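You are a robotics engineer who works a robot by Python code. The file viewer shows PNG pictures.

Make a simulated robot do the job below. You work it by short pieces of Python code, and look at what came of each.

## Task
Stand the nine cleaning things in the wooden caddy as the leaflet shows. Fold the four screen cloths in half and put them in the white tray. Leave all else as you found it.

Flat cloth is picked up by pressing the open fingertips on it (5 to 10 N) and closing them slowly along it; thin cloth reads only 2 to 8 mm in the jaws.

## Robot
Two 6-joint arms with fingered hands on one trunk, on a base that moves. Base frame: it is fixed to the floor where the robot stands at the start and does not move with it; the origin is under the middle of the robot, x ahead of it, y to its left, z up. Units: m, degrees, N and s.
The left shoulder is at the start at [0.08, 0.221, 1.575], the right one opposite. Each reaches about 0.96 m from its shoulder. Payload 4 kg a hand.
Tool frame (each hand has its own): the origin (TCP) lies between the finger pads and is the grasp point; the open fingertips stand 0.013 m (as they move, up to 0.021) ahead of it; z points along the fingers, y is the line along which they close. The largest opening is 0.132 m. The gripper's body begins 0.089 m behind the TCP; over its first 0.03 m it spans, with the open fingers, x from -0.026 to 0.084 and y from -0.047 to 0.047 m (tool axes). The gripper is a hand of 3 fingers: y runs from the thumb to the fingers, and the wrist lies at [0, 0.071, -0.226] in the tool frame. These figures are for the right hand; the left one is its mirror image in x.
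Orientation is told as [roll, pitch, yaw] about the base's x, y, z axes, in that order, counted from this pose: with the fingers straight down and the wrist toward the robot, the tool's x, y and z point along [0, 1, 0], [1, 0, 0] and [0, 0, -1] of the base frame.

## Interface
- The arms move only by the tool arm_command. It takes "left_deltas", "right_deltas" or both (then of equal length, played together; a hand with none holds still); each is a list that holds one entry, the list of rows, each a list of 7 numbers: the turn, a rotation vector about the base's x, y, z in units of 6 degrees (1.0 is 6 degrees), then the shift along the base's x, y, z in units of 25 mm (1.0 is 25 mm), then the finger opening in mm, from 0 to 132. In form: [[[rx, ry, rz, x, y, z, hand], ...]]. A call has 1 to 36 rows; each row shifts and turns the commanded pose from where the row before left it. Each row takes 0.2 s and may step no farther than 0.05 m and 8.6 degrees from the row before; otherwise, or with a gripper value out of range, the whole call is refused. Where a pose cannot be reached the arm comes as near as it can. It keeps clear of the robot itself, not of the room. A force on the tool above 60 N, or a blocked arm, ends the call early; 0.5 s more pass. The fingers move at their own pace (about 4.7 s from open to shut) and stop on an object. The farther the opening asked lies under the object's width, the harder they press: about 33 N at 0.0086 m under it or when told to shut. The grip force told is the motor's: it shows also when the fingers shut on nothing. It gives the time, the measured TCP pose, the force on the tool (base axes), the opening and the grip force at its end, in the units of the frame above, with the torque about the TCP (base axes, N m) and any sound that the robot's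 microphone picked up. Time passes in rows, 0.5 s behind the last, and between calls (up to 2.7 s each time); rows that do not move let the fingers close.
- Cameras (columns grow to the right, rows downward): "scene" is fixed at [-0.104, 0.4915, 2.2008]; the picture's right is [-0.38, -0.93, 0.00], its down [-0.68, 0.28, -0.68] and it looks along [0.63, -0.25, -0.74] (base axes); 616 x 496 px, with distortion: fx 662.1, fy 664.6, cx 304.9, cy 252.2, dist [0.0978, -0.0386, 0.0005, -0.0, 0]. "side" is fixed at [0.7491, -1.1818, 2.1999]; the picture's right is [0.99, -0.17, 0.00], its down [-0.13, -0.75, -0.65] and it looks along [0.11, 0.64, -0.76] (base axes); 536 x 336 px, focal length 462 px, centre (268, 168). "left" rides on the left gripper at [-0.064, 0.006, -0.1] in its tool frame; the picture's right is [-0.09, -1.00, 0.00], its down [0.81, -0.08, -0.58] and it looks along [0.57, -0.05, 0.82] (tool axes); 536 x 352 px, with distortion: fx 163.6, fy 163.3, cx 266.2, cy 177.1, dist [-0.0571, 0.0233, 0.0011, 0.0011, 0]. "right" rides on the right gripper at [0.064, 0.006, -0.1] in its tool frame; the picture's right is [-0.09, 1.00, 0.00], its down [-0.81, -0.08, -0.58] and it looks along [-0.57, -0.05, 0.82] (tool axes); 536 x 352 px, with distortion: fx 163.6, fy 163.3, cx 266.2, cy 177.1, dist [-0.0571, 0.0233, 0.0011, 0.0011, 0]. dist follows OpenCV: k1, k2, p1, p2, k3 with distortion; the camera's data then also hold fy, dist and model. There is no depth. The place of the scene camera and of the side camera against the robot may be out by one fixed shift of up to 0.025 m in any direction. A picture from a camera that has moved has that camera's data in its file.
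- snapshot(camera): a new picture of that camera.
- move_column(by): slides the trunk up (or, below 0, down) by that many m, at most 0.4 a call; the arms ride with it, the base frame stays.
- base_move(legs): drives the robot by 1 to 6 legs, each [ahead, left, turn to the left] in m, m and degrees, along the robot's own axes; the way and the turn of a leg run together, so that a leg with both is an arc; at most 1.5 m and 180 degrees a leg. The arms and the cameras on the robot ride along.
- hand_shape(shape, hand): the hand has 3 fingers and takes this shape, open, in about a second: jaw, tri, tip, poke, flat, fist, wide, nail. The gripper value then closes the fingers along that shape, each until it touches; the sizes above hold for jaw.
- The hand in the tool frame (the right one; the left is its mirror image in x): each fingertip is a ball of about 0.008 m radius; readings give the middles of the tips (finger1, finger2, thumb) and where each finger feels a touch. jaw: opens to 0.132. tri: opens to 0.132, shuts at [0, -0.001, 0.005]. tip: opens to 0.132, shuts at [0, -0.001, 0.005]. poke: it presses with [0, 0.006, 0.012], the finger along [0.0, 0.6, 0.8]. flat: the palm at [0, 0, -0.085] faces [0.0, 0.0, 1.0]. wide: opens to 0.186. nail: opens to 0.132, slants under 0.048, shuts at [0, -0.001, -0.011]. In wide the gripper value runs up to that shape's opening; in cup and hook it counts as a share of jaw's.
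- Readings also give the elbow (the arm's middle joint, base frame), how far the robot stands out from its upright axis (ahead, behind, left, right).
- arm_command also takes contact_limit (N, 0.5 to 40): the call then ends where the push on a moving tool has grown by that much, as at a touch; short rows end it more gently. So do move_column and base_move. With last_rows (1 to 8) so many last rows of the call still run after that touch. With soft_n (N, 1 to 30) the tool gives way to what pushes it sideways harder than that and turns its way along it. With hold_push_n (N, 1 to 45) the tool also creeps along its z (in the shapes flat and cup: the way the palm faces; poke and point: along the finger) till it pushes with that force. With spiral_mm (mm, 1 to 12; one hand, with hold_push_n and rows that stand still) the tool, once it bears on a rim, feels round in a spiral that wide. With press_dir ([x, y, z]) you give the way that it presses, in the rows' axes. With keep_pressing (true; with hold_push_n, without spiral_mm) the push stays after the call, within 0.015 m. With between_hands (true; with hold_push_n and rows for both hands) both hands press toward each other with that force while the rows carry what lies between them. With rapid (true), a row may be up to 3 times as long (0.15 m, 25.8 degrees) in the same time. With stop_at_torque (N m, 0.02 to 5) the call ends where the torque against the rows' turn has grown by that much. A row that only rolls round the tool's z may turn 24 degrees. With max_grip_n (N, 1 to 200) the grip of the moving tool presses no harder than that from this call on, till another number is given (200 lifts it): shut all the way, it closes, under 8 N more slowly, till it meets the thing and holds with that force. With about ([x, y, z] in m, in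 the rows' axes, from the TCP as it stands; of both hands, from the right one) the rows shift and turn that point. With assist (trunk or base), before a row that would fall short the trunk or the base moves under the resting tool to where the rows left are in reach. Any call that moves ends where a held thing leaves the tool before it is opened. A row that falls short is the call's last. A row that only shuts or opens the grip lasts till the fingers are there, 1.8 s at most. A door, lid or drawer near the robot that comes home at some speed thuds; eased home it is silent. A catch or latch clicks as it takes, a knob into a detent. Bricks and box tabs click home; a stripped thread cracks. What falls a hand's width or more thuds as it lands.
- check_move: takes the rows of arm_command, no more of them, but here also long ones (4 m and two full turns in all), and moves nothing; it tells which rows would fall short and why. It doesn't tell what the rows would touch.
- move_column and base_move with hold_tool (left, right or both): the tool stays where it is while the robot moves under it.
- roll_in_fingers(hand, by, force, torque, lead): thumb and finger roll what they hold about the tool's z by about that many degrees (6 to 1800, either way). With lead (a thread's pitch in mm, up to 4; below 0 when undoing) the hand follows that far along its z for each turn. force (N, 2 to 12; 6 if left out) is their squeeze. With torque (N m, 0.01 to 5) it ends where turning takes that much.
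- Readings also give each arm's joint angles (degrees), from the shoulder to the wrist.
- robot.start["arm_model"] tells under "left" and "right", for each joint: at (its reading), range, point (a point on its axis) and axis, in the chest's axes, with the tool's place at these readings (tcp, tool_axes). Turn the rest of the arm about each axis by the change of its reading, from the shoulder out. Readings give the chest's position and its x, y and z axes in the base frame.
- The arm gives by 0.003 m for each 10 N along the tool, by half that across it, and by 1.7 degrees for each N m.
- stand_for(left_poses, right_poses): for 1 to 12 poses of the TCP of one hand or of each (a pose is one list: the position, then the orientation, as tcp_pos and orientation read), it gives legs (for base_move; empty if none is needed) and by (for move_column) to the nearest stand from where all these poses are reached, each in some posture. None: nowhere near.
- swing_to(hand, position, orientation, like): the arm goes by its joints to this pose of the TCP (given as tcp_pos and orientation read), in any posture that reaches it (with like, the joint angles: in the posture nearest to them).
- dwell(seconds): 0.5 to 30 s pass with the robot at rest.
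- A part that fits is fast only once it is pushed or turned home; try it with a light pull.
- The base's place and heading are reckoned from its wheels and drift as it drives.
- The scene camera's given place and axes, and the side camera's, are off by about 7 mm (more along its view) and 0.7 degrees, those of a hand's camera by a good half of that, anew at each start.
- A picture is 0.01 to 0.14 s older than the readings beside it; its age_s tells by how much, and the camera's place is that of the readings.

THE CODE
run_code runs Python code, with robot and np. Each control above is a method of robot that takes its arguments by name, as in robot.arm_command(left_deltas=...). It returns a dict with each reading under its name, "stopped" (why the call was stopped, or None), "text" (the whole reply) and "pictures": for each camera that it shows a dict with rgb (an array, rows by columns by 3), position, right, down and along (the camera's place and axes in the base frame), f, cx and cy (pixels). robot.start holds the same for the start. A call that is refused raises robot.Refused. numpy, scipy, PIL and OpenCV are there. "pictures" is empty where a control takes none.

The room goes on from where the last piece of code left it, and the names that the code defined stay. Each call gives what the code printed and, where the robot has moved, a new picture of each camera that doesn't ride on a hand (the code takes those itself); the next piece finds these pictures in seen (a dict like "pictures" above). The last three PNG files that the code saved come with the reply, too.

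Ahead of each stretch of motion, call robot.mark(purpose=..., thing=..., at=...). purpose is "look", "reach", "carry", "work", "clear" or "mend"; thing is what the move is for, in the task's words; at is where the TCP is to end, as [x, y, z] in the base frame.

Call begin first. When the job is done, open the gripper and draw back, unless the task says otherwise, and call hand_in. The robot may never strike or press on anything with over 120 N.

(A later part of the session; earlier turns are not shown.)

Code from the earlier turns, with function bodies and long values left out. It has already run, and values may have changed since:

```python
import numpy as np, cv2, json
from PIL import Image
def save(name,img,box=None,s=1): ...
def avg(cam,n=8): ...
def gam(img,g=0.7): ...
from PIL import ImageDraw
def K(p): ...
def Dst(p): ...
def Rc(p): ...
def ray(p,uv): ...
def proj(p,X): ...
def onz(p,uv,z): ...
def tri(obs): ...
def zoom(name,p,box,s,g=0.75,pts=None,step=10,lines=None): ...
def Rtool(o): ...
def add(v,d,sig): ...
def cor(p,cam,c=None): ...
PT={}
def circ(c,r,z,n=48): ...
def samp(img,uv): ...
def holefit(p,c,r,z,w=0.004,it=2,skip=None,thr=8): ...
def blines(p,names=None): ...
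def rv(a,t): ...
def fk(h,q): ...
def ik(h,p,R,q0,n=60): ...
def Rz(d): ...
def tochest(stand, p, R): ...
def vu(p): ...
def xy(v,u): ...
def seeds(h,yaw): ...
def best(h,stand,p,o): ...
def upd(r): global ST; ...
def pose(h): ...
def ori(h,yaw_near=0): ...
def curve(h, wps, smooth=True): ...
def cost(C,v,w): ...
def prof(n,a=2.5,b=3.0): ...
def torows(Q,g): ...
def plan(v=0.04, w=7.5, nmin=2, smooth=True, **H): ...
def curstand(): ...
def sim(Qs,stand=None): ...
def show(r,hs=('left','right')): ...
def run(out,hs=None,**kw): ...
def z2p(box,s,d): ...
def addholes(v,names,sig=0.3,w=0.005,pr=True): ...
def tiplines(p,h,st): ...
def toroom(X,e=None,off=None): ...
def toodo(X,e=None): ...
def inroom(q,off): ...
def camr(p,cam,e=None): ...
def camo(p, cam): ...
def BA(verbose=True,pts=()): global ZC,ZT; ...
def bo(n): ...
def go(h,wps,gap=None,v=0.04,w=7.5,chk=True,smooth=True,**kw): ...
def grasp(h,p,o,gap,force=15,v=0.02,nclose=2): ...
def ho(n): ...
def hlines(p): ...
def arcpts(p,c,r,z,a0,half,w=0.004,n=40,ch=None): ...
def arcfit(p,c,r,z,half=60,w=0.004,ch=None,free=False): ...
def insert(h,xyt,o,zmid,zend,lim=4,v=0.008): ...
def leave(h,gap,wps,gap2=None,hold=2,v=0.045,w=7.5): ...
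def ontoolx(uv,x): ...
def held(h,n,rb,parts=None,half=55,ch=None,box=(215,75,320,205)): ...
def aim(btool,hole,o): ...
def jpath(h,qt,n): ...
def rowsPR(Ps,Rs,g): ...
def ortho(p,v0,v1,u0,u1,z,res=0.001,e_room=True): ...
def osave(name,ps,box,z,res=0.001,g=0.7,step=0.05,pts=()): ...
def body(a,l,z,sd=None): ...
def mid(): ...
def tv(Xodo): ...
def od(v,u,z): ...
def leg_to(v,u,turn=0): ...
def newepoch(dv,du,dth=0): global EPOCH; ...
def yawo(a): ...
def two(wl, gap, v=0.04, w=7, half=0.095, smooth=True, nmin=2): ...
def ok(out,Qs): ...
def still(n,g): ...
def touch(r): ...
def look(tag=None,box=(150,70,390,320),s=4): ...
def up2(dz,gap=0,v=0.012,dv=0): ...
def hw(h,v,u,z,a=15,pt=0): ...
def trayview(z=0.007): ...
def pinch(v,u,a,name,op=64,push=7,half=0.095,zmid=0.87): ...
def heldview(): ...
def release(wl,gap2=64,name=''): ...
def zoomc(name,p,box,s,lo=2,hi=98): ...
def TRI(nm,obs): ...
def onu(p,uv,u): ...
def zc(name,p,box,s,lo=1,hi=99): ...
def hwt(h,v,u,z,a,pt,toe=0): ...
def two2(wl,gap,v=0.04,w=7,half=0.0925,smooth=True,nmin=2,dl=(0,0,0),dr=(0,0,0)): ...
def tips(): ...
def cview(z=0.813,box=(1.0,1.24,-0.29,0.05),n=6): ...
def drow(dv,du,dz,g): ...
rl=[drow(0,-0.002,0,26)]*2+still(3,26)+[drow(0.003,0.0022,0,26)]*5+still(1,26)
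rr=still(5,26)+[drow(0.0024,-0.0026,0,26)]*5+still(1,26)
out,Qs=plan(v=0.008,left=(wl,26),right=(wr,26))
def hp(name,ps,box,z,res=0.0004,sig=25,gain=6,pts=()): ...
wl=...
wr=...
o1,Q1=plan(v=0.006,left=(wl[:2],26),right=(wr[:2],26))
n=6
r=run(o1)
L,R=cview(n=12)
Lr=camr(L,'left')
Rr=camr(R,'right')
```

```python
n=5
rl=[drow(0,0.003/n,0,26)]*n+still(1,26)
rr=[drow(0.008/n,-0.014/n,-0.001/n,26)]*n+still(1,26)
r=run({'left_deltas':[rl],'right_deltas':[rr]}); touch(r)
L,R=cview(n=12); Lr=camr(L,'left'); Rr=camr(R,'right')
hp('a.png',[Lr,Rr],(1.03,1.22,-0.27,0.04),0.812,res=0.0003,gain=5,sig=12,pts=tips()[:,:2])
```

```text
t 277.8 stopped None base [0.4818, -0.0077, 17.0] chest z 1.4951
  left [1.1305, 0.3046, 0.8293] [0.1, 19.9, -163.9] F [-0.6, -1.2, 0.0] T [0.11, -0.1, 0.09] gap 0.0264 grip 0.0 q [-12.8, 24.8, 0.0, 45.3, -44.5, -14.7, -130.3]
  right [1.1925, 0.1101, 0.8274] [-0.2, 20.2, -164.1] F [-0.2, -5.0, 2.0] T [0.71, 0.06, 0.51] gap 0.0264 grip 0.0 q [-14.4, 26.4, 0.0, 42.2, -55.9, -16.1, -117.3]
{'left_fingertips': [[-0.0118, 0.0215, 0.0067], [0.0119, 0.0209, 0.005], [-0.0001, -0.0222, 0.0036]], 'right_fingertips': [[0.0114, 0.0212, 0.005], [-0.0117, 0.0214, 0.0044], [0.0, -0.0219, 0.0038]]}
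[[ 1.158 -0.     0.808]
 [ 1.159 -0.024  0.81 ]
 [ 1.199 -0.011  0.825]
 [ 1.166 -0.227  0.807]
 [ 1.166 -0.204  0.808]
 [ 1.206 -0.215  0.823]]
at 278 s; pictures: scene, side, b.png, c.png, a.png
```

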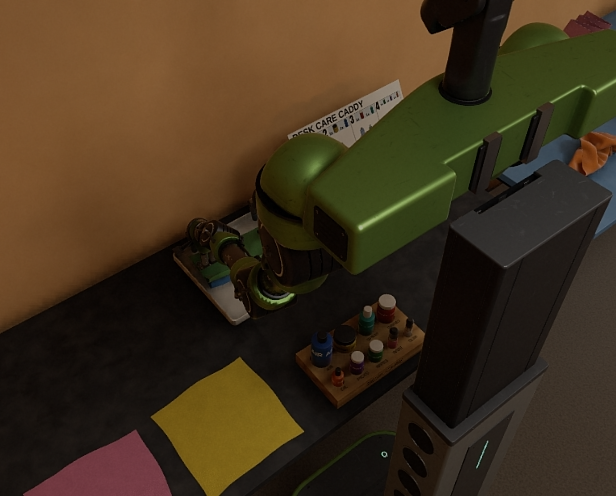

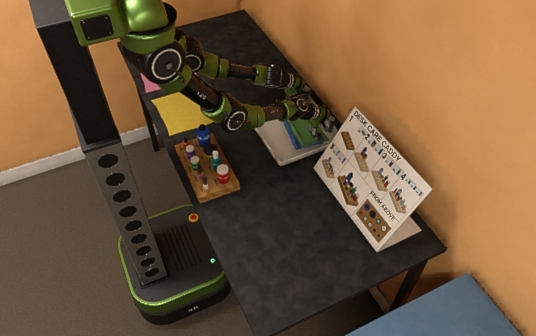

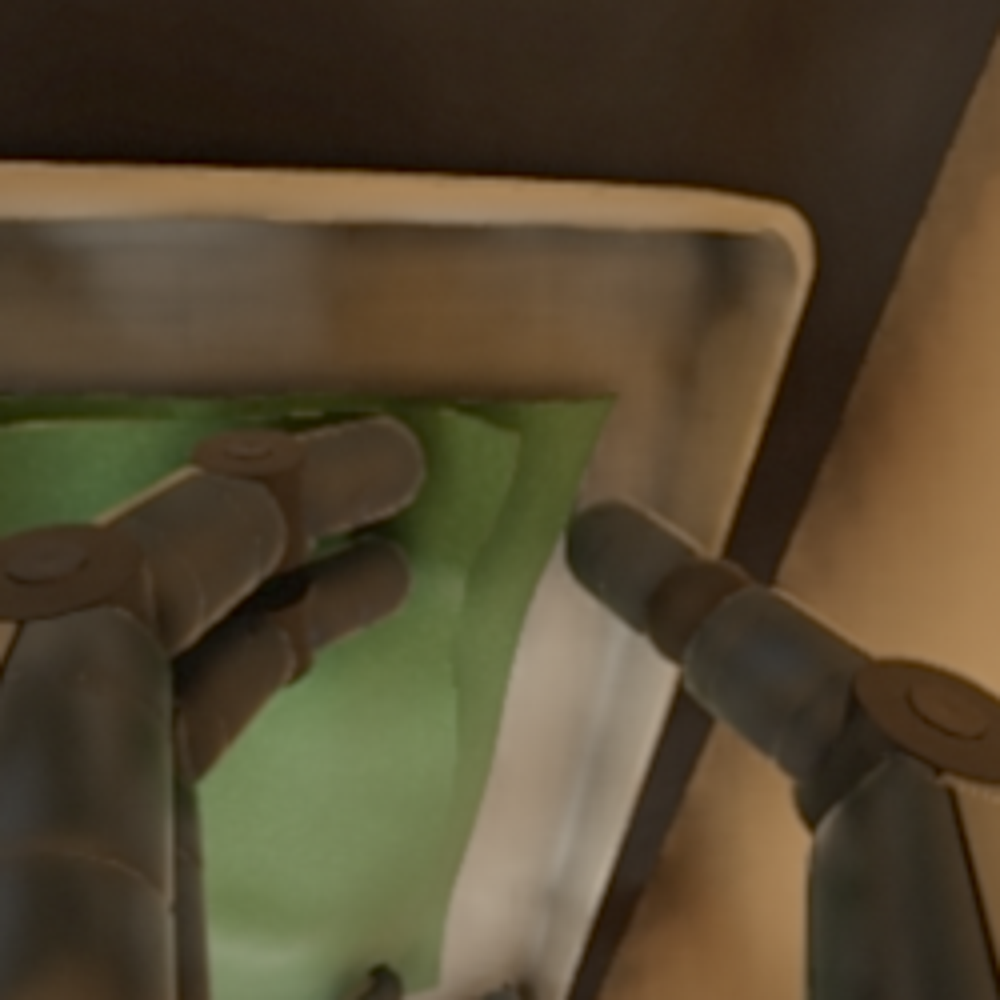

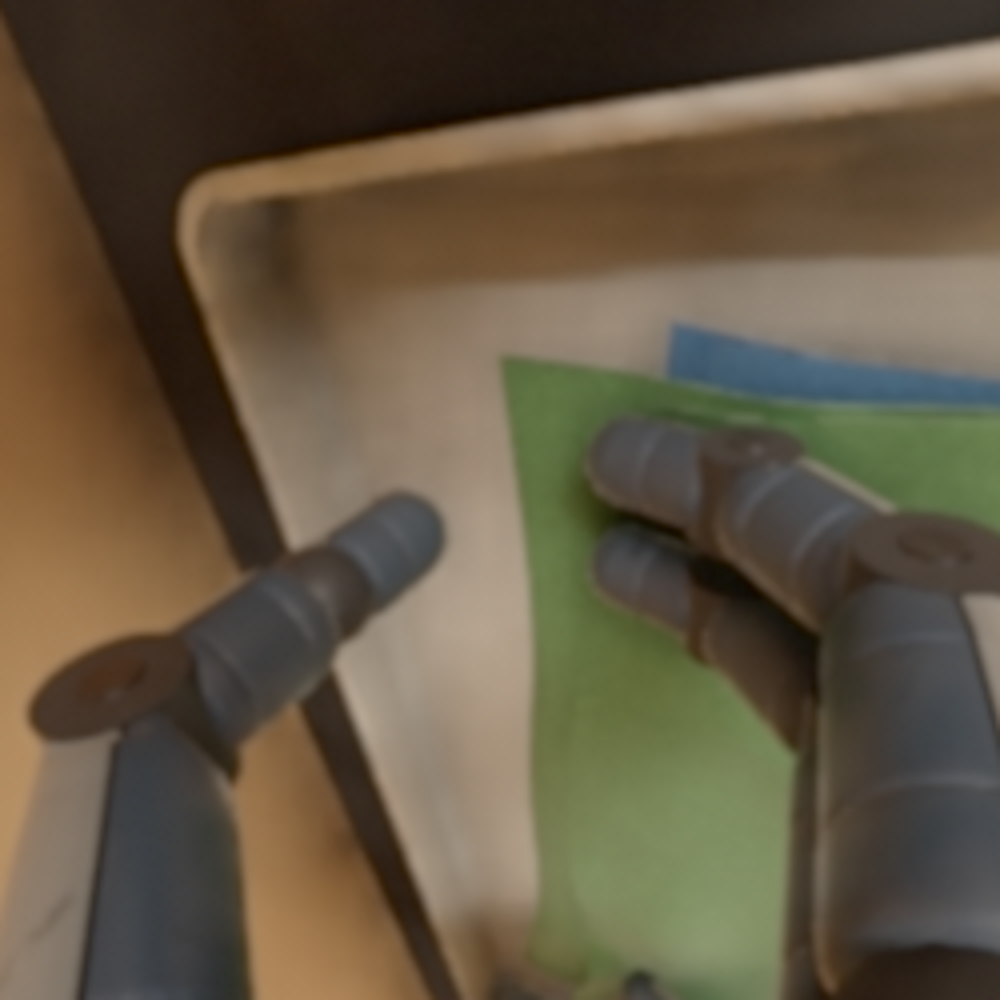

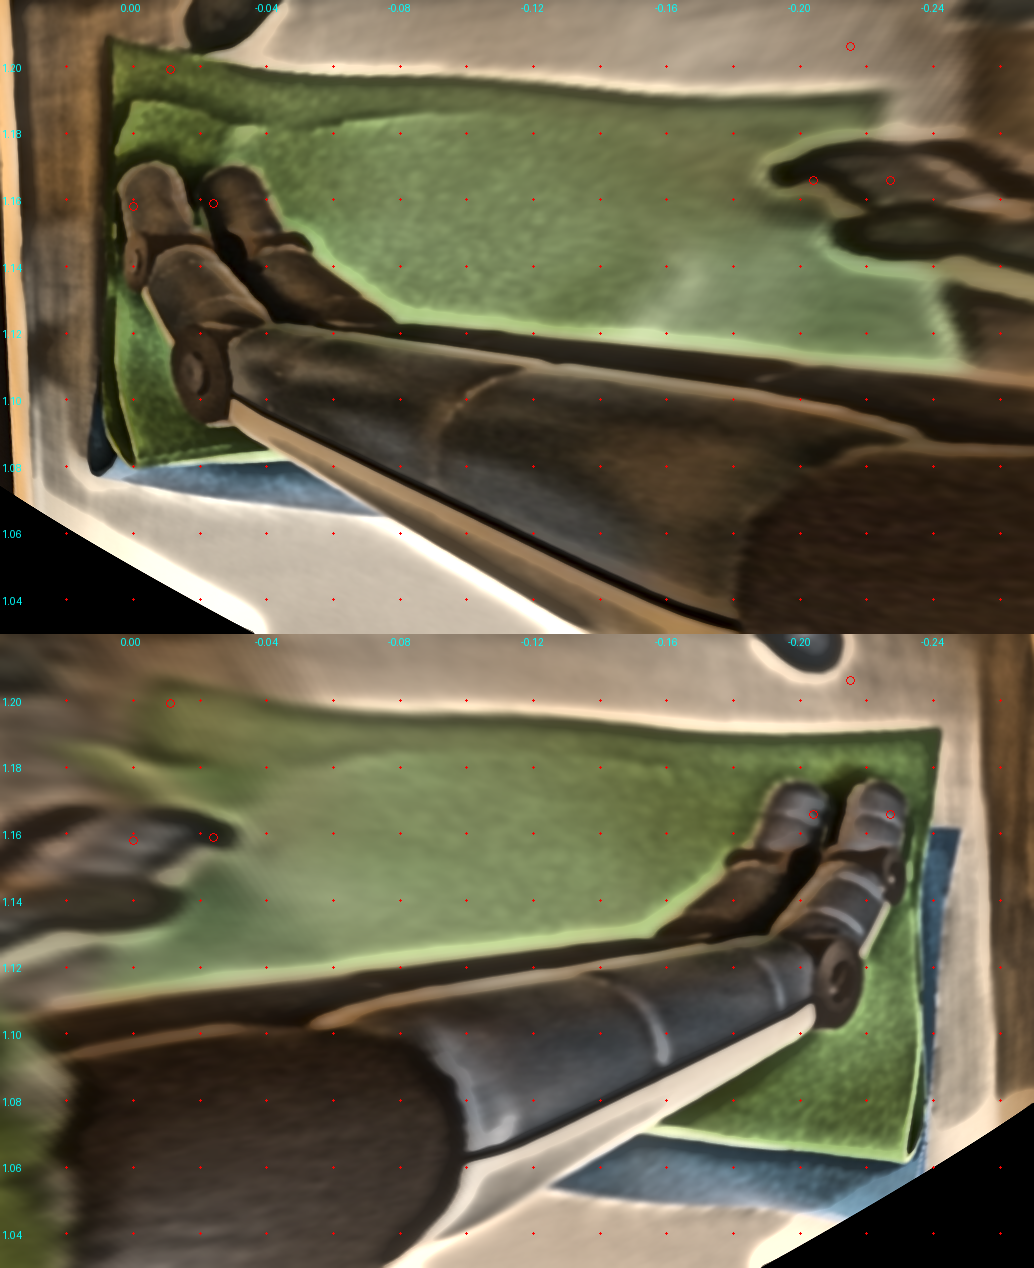

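```python
wl=[hwt('left',1.175,-0.012,0.846,15.5,19,0),hwt('left',1.12,-0.02,0.91,16,10,0),hwt('left',0.985,-0.0265,0.965,16.5,2,0)]
wr=[hwt('right',1.183,-0.215,0.845,15.5,19,0),hwt('right',1.125,-0.215,0.91,16,10,0),hwt('right',0.99,-0.2165,0.965,16.5,2,0)]
out,Qs=plan(v=0.03,left=(wl,64),right=(wr,64))
for h in('left','right'):
    for i,rw in enumerate(out[h+'_deltas'][0]):
        if Qs[h][i,2]<0.85: rw[6]=26.
sim(Qs); ok(out,Qs)
robot.mark(purpose='clear',thing='green screen cloth',at=[*map(float,od(0.987,-0.12,0.965))])
r=run(out)
L,R,S,D=trayview(0.012)
```

```text
left rows 11 min margin 10 at 7 max err 0.0001 elbow z 1.12 q end [ -19.    1.  106.  -13.  -68. -161.]
right rows 11 min margin 12 at 8 max err 0.0001 elbow z 1.12 q end [ -20.    1.  106.  -14.  -68. -160.]
t 280.7 stopped None base [0.4818, -0.0077, 17.0] chest z 1.4951
  left [0.9496, 0.24, 0.9657] [-0.3, 2.4, -163.2] F [0.1, -0.4, -0.2] T [0.05, 0.0, 0.0] gap 0.0629 grip 0.1 q [-18.9, 0.9, 0.0, 106.9, -13.9, -67.5, -160.8]
  right [1.0055, 0.0561, 0.9658] [0.2, 1.9, -163.4] F [0.1, -6.2, 1.2] T [0.93, 0.05, 0.28] gap 0.0634 grip 0.0 q [-19.5, 1.4, 0.0, 106.5, -14.4, -68.3, -159.6]
at 281 s; pictures: scene, side, a.png, b.png, c.png
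```

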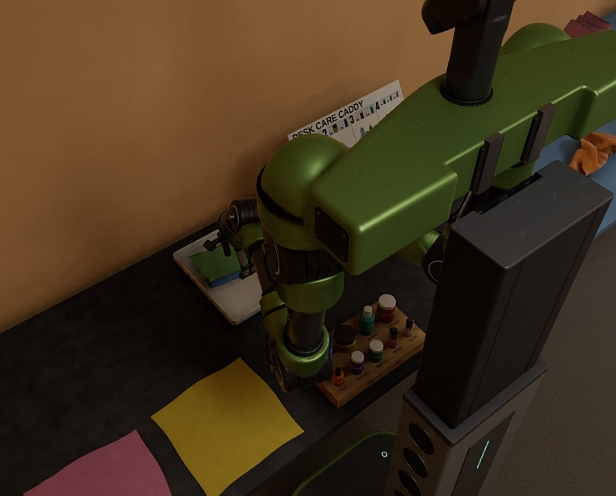

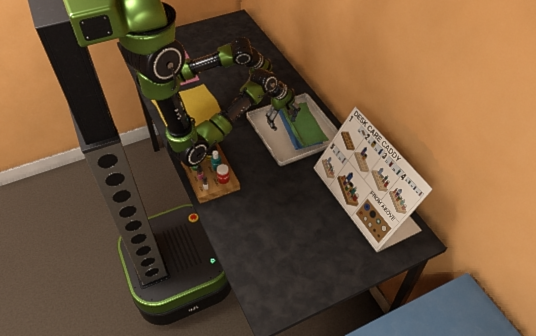

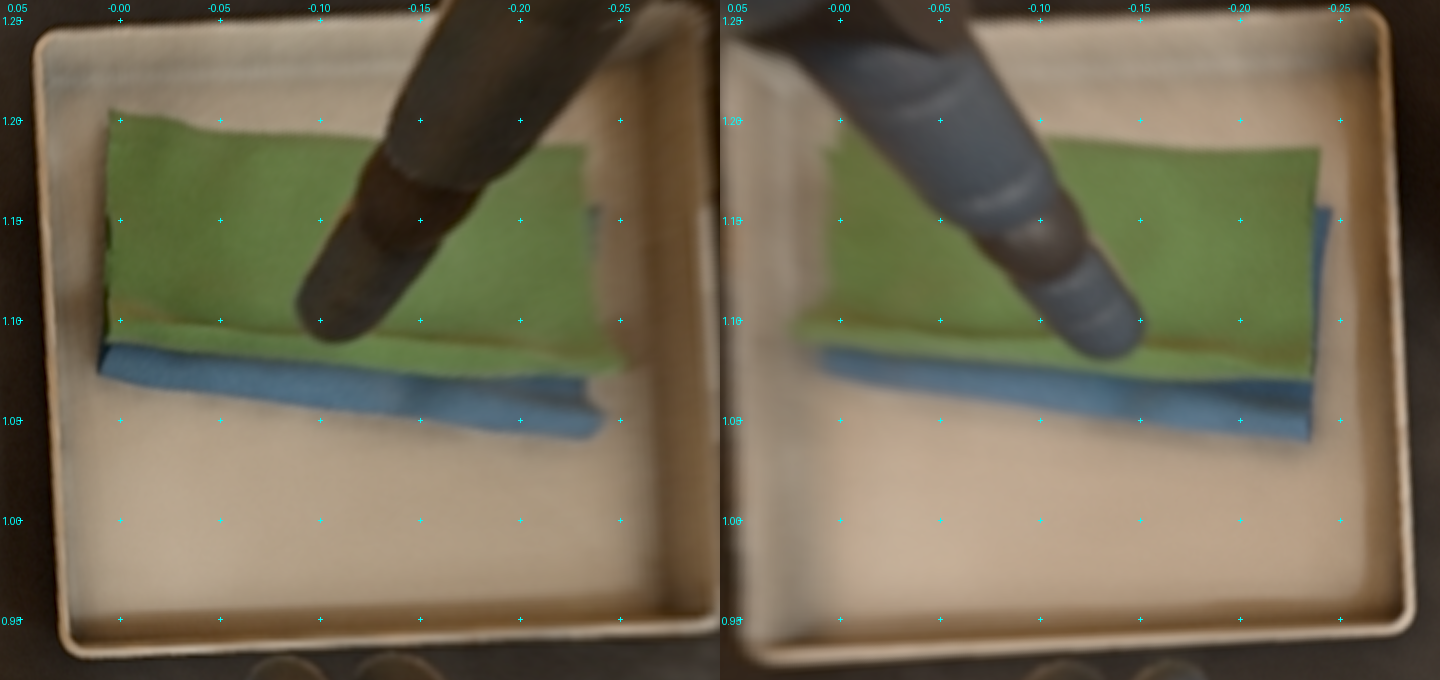

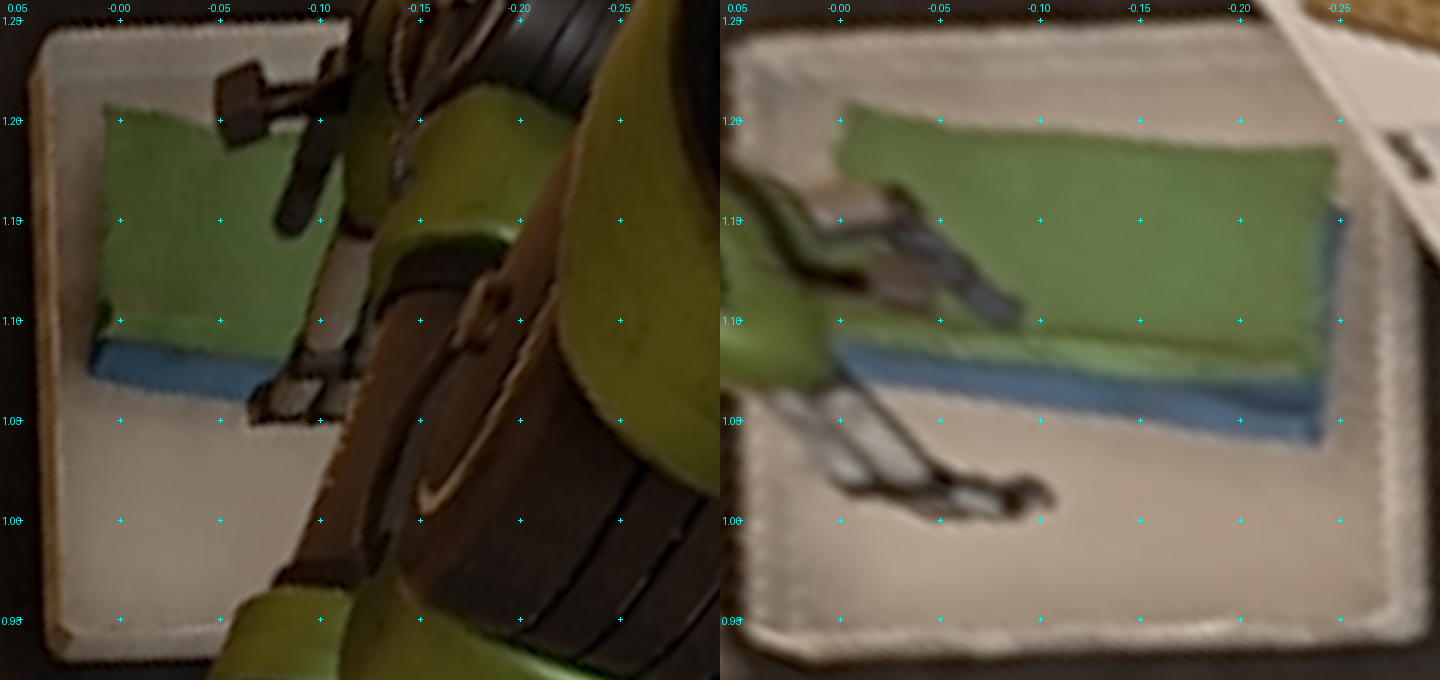

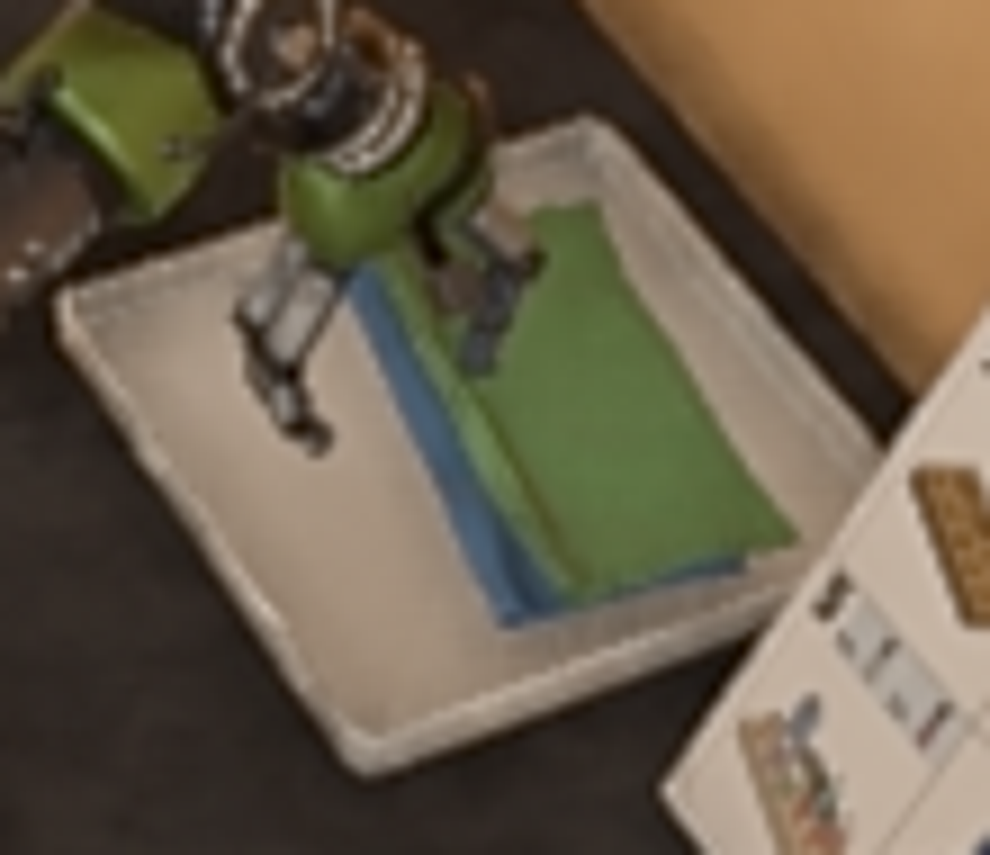

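```python
lg=leg_to(0.785,0.205); print(lg)
robot.mark(purpose='reach',thing='yellow screen cloth',at=[*map(float,od(0.71,0.187,0.815))])
r=upd(robot.base_move(legs=[lg])); show(r,['left','right'])
print(tv(mid()), tv(np.r_[curstand()[:2],0]))
L=avg('left',4); R=avg('right',4); S=avg('scene',4)
yc=[vu(PT[k]) for k in PT if k.startswith('t_y')]; print([k for k in PT if k.startswith('t_')],np.round(yc,4))
osave('a.png',[camr(L,'left'),camr(R,'right')],(0.55,0.90,0.02,0.36),ZT+0.001,res=0.0005,g=0.7,pts=yc)
osave('b.png',[camr(S,'scene')],(0.55,0.90,0.02,0.66),ZT+0.001,res=0.0006,g=0.7,pts=yc)
```

```text
[-0.19332806480880382, 0.33234565209742684, 0.0]
t 283.7 stopped None base [0.196, 0.241, 17.8] chest z 1.4951
  left [0.6651, 0.4968, 0.9656] [-0.3, 2.4, -162.3] F [0.2, -0.3, 0.0] T [0.05, 0.02, 0.01] gap 0.0629 grip 0.0 q [-18.9, 0.9, 0.0, 106.9, -13.8, -67.5, -160.8]
  right [0.7235, 0.314, 0.966] [0.2, 1.9, -162.5] F [0.2, -6.9, 0.8] T [1.04, 0.04, 0.32] gap 0.0634 grip 0.0 q [-19.6, 1.3, 0.0, 106.5, -14.4, -68.3, -159.6]
[0.78279157 0.2015117 ] [0.25871344 0.17558163]
['t_bfl', 't_bfr', 't_bnl', 't_bnr', 't_cnr', 't_gfl', 't_gfr', 't_gnl', 't_gnr', 't_pfl', 't_pfr', 't_pnl', 't_pnr', 't_tablenl', 't_yfl', 't_yfr', 't_ynl', 't_ynr'] [[0.842  0.3204]
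 [0.8536 0.0698]
 [0.5889 0.3114]
 [0.5996 0.0612]]
at 284 s; pictures: scene, side, a.png, b.png
```

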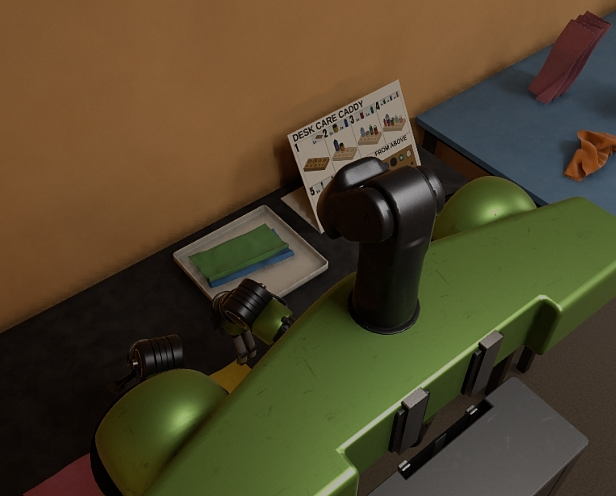

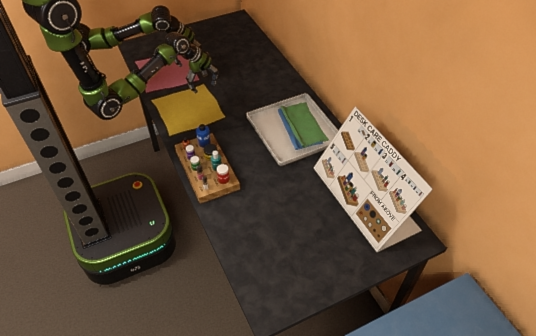

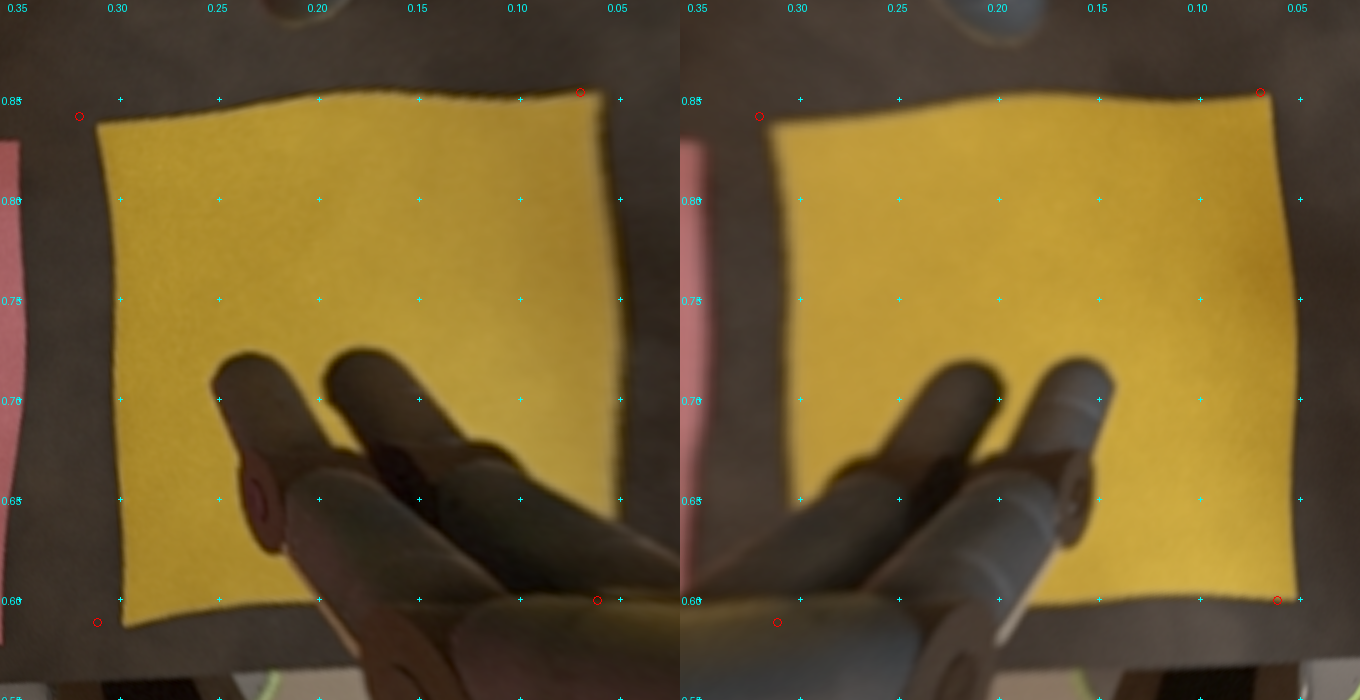

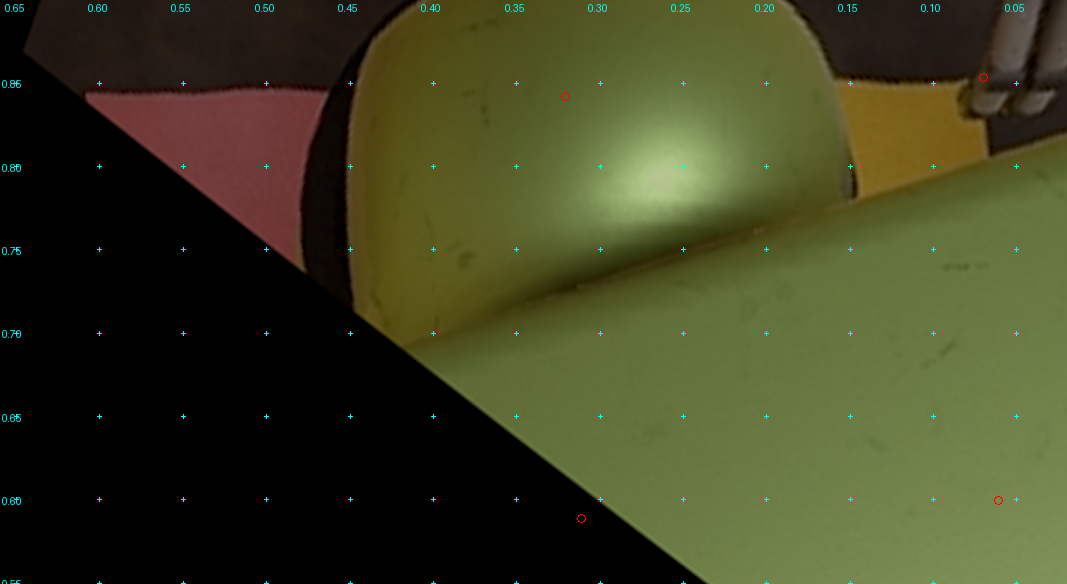

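```python
newepoch(0.002,0.009)
r=pinch(0.7065,0.186,18.2,'yellow screen cloth',zmid=0.86)
def pview(box,z=ZT+0.002,n=5):
    L=avg('left',n); R=avg('right',n); tp=tips(); print(tp)
    osave('a.png',[camr(L,'left'),camr(R,'right')],box,z,res=0.0005,g=0.7,pts=tp[:,:2],step=0.02)
    zoom('b.png',L,(100,30,440,300),3,step=0,g=.7); zoom('c.png',R,(96,30,436,300),3,step=0,g=.7); return L,R
L,R=pview((0.56,0.88,0.02,0.36))
```

```text
left rows 9 min margin 11 at 0 max err 0.0001 elbow z 1.12 q end [ -26.   -7.   90.  -22.  -50. -144.]
right rows 9 min margin 12 at 0 max err 0.0001 elbow z 1.12 q end [ -19.   -8.   92.  -16.  -47. -154.]
t 286.2 stopped None base [0.1961, 0.241, 17.8] chest z 1.4951
  left [0.5955, 0.4502, 0.8163] [-0.1, -0.9, -161.2] F [-0.1, -0.1, 0.4] T [0.02, -0.03, 0.0] gap 0.0629 grip 0.0 q [-26.5, -7.1, 0.0, 90.9, -22.4, -50.1, -143.4]
  right [0.6562, 0.2703, 0.8165] [-0.1, -1.0, -161.5] F [0.3, -6.5, 1.7] T [1.0, 0.06, 0.25] gap 0.0634 grip 0.0 q [-19.7, -9.1, 0.0, 92.8, -16.1, -47.3, -153.8]
t 291.1 stopped stopped in row 6 (right hand): the held thing left the tool; the commanded pose is now the measured one base [0.1961, 0.241, 17.8] chest z 1.4953
  left [0.5953, 0.4502, 0.814] [-0.2, -0.8, -161.2] F [-2.3, -0.7, 5.2] T [0.14, 0.02, 0.02] gap 0.0106 grip 25.4 q [-26.5, -6.9, 0.0, 90.2, -22.7, -49.7, -143.0]
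  right [0.6557, 0.2704, 0.8146] [-0.1, -0.9, -161.5] F [-1.5, -7.2, 6.1] T [0.99, 0.02, 0.23] gap 0.005 grip 0.0 q [-19.7, -9.0, 0.0, 92.3, -16.3, -46.9, -153.6]
{'left_mean force': [-1.45, 0.23, 6.04], 'left_fingertips': [[-0.0112, -0.0048, 0.0014], [0.0126, -0.0026, 0.0005], [0.0003, -0.0155, 0.0001]], 'right_mean force': [-0.58, -6.61, 5.98], 'right_fingertips': [[0.0116, 0.0081, 0.0052], [-0.012, -0.0009, 0.0051], [-0.0006, -0.016, 0.0028]]}
[[0.705 0.291 0.805]
 [0.705 0.268 0.805]
 [0.717 0.281 0.806]
 [0.704 0.079 0.802]
 [0.712 0.103 0.802]
 [0.728 0.092 0.804]]
at 291 s; pictures: scene, side, a.png, b.png, c.png
```

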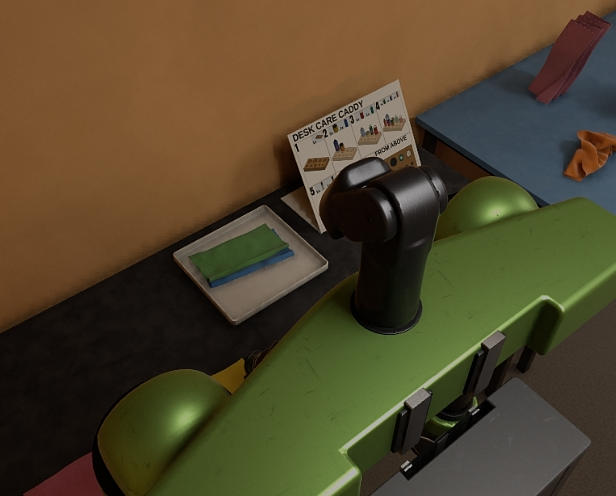

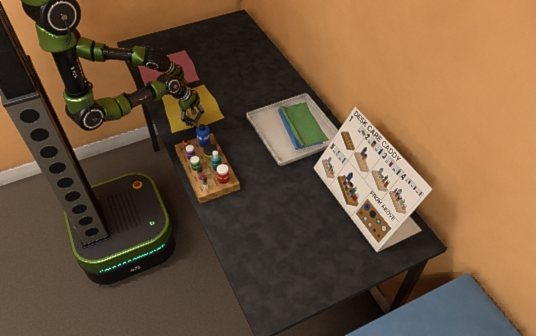

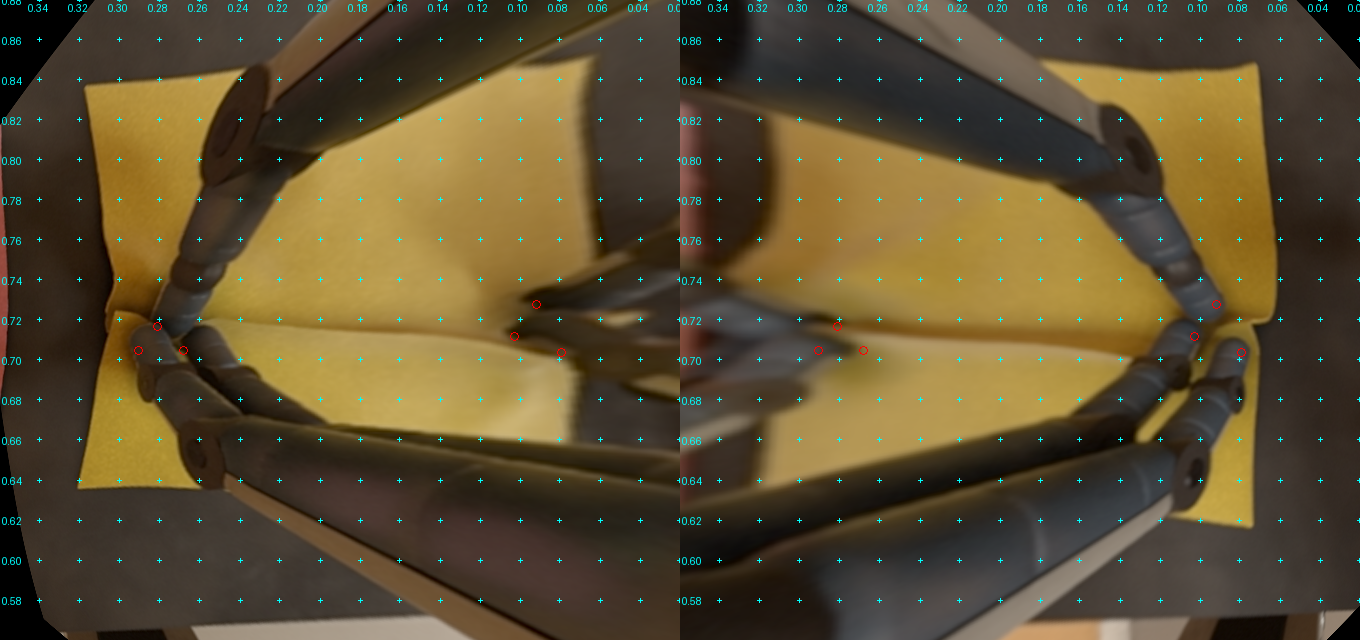

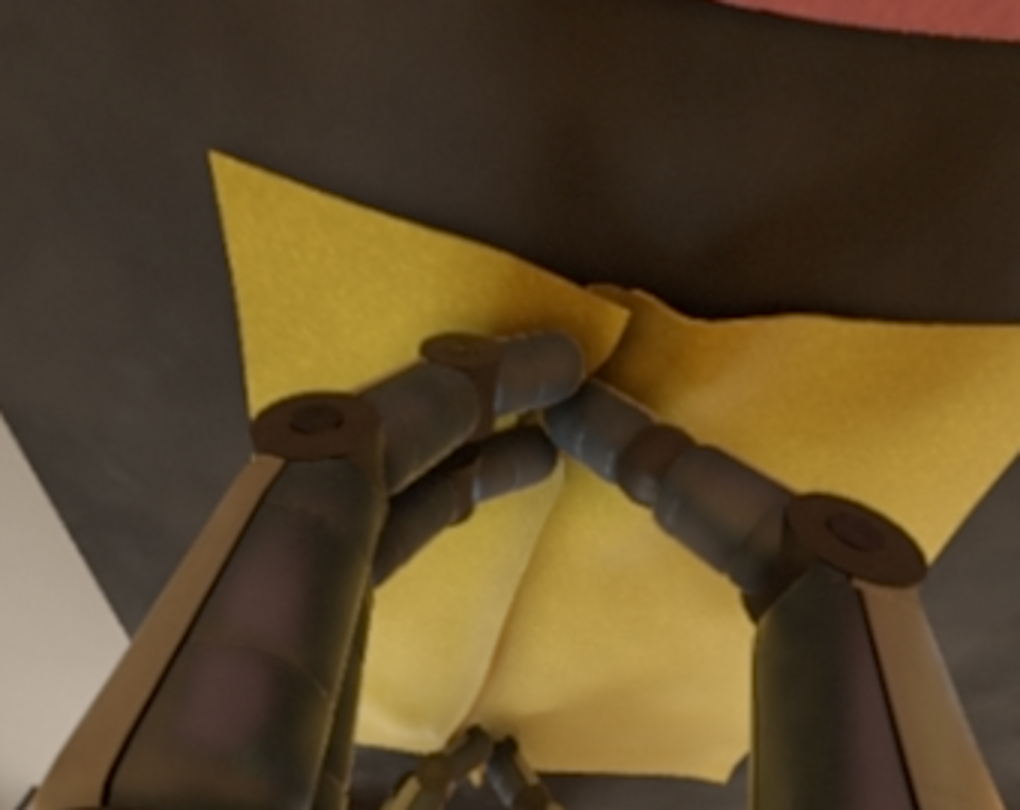

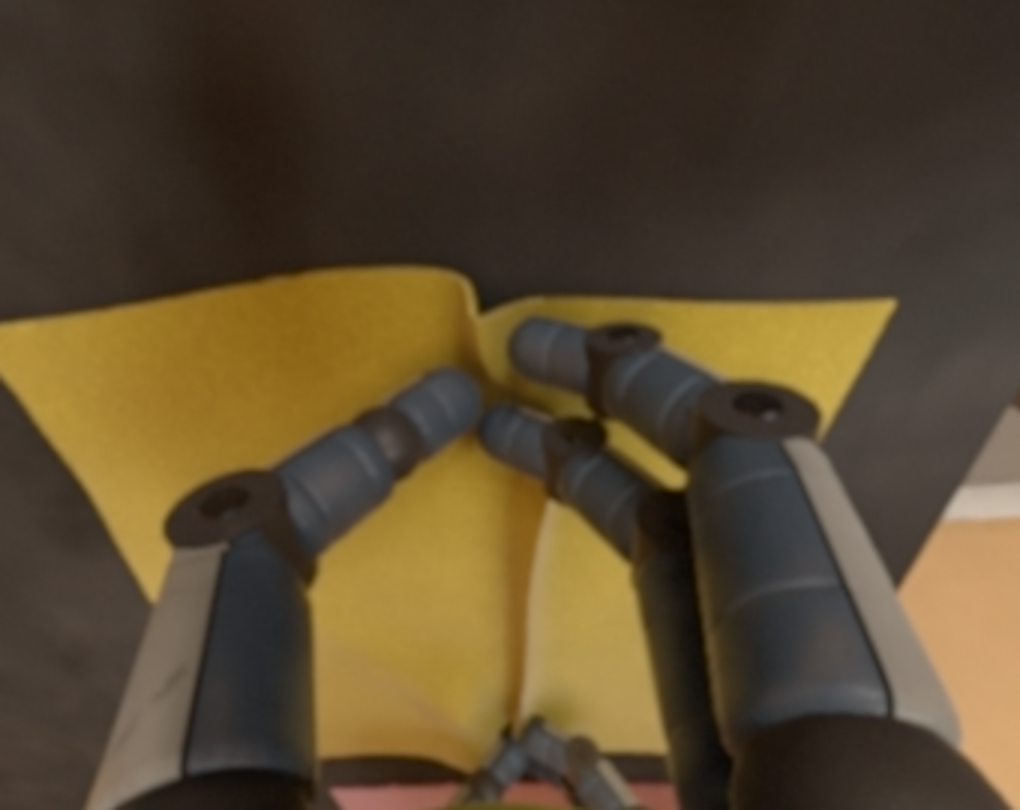

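```python
robot.mark(purpose='mend',thing='yellow screen cloth',at=[*map(float,od(0.645,0.283,0.821))])
wl=[hwt('left',0.700,0.2805,0.8215,18.2,1,0),hwt('left',0.694,0.282,0.828,18.2,6,0),hwt('left',0.691,0.283,0.8225,18.2,8,0)]
out,Qs=plan(v=0.004,w=1.5,left=(wl,64),nmin=12); sim(Qs); ok(out,Qs)
out['left_deltas'][0][0][6]=0.; 
r=run(out); touch(r)
L,R=pview((0.56,0.88,0.02,0.36))
```

```text
left rows 12 min margin 29 at 0 max err 0.0001 elbow z 1.12 q end [ -30.  -12.   94.  -33.  -43. -133.]
t 293.9 stopped None base [0.1961, 0.241, 17.8] chest z 1.4951
  left [0.5851, 0.4503, 0.8213] [0.2, 7.8, -161.2] F [0.2, -0.1, 0.1] T [0.02, -0.01, 0.01] gap 0.0638 grip 0.0 q [-29.7, -12.8, 0.0, 94.7, -33.2, -43.3, -132.8]
{'left_fingertips': [[-0.0119, 0.0398, 0.0048], [0.0121, 0.0389, 0.005], [0.0001, -0.0412, 0.0037]], 'right_fingertips': [[0.0124, 0.007, 0.0037], [-0.0117, -0.0036, 0.004], [0.0005, -0.0069, 0.0027]]}
[[0.652 0.292 0.803]
 [0.654 0.269 0.803]
 [0.733 0.285 0.815]
 [0.706 0.078 0.803]
 [0.716 0.103 0.803]
 [0.72  0.091 0.804]]
at 294 s; pictures: scene, side, a.png, b.png, c.png
```

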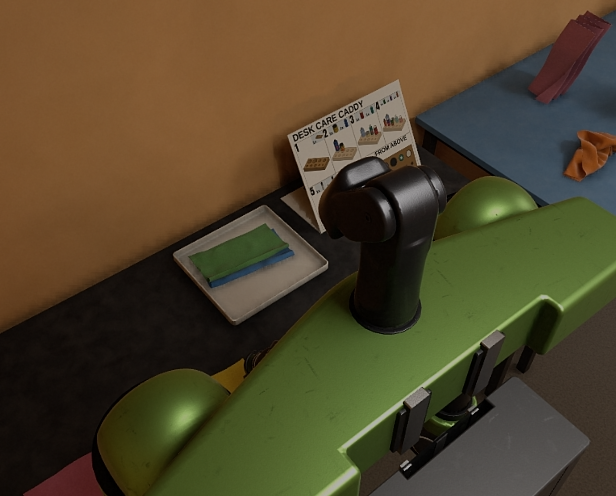

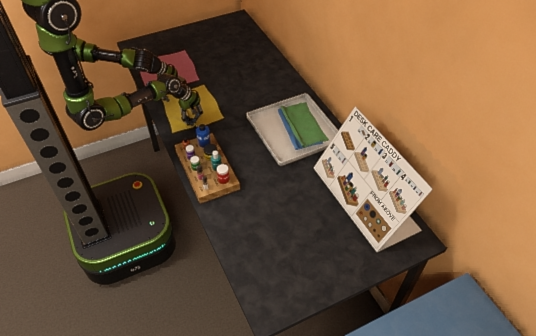

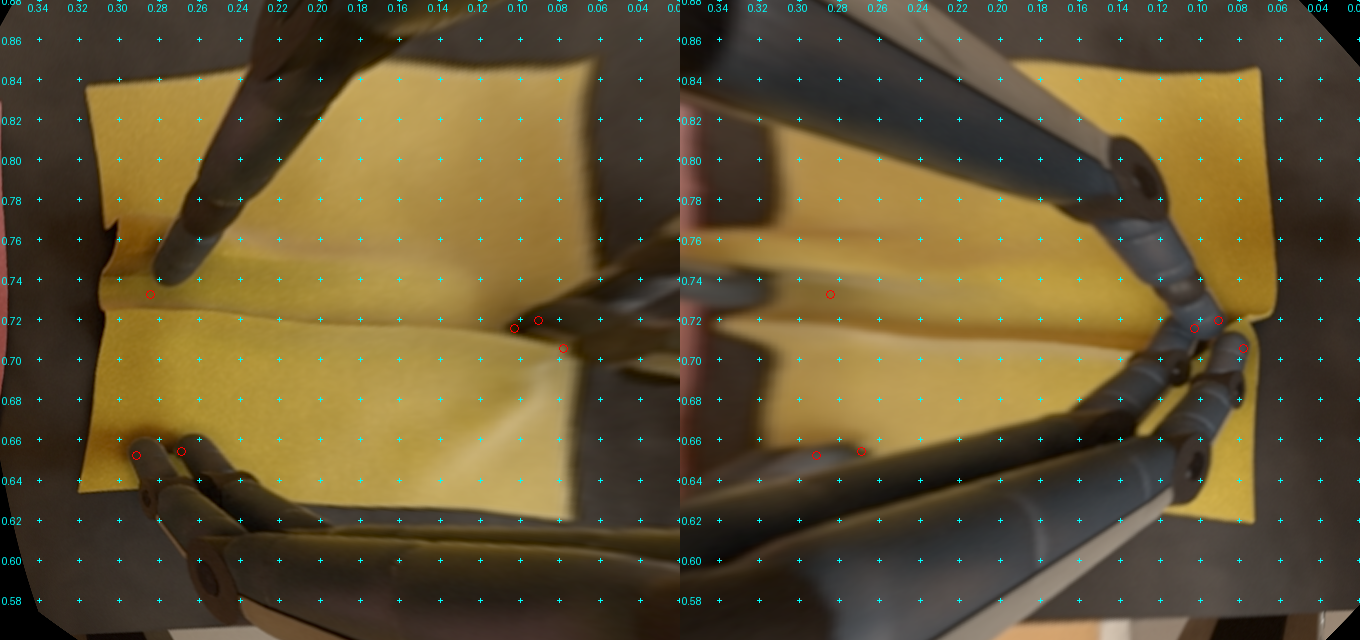

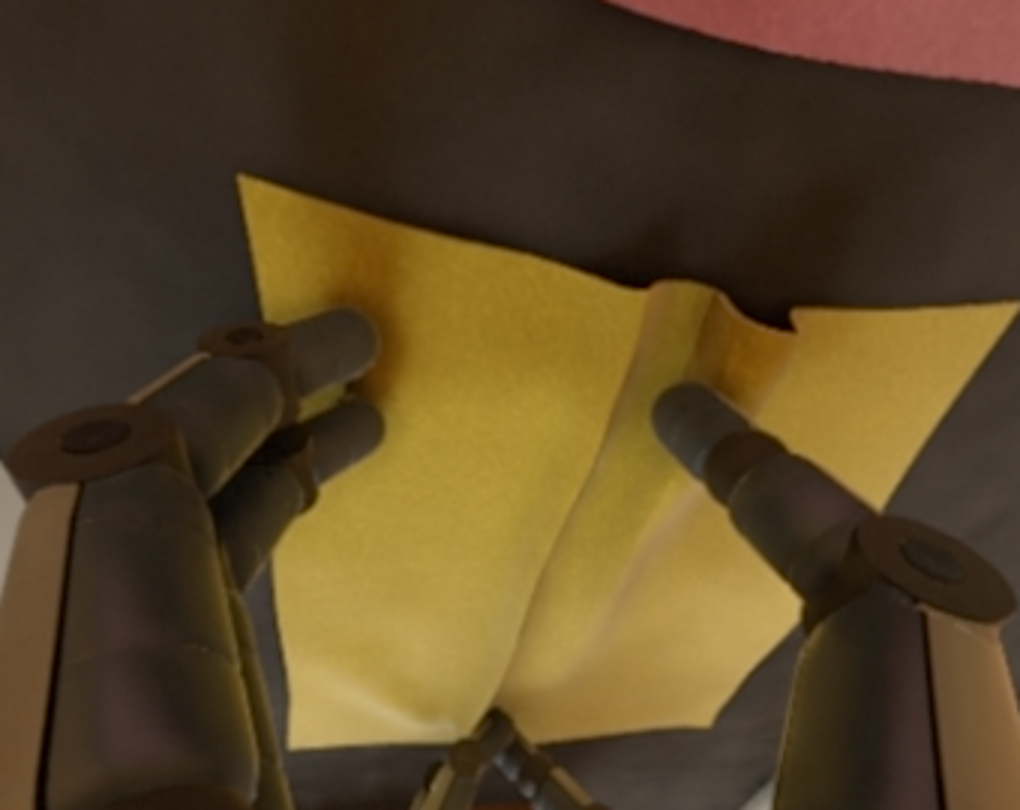

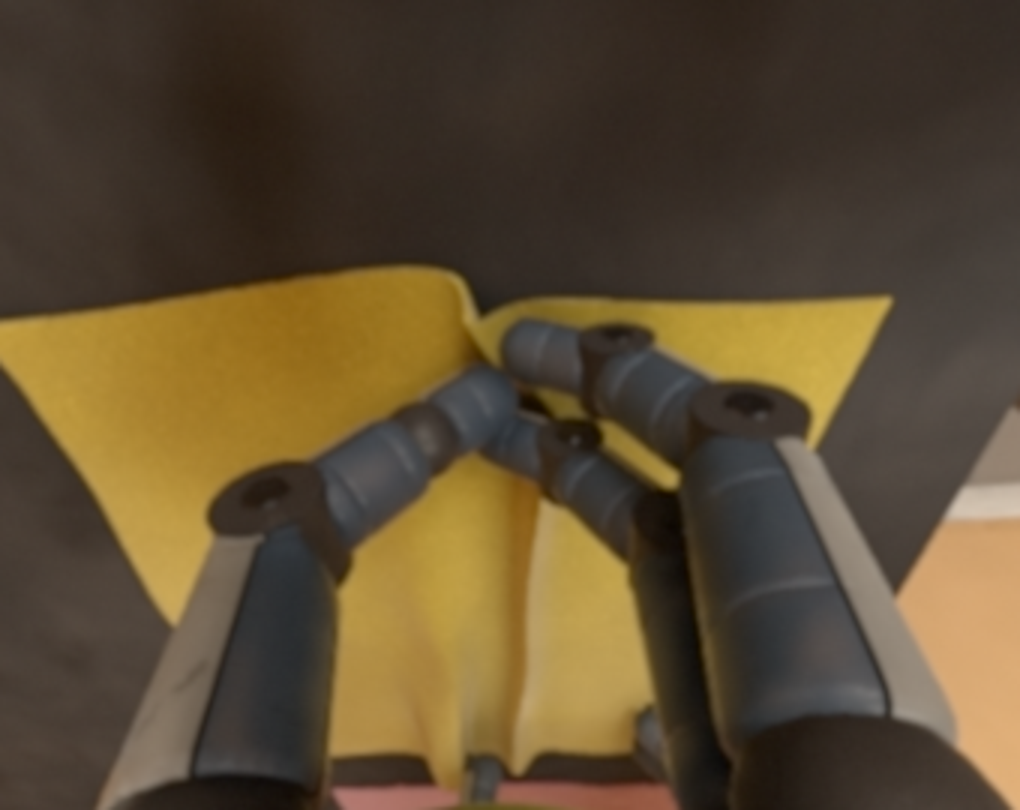

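```python
def drow2(dv,du,dz,g,a=18.2):
    c=Rz(a-15)@np.array([dv,du,0]); return drow(c[0],c[1],dz,g)
rl=still(2,64)+[drow2(-0.003,0,0,64)]+[drow2(-0.0055,0,0,64)]*7+[drow2(-0.003,0,0,64)]
r=run({'left_deltas':[rl]},hold_push_n=3); touch(r)
L,R=pview((0.56,0.88,0.02,0.36))
```

```text
t 296.8 stopped None base [0.1961, 0.241, 17.8] chest z 1.4952
  left [0.5465, 0.4354, 0.8205] [0.2, 7.9, -161.4] F [5.1, 1.5, 7.5] T [-0.01, 0.16, -0.02] gap 0.0638 grip 0.2 q [-34.7, -17.8, 0.0, 98.6, -37.2, -45.2, -126.2]
{'left_fingertips': [[-0.0119, 0.0398, 0.0048], [0.0124, 0.0403, 0.0045], [0.0001, -0.0412, 0.0037]], 'right_fingertips': [[0.0124, 0.007, 0.0037], [-0.0117, -0.0036, 0.004], [0.0005, -0.0069, 0.0027]]}
[[0.611 0.288 0.802]
 [0.612 0.264 0.803]
 [0.692 0.281 0.814]
 [0.706 0.078 0.803]
 [0.716 0.103 0.803]
 [0.72  0.091 0.804]]
at 297 s; pictures: scene, side, a.png, b.png, c.png
```

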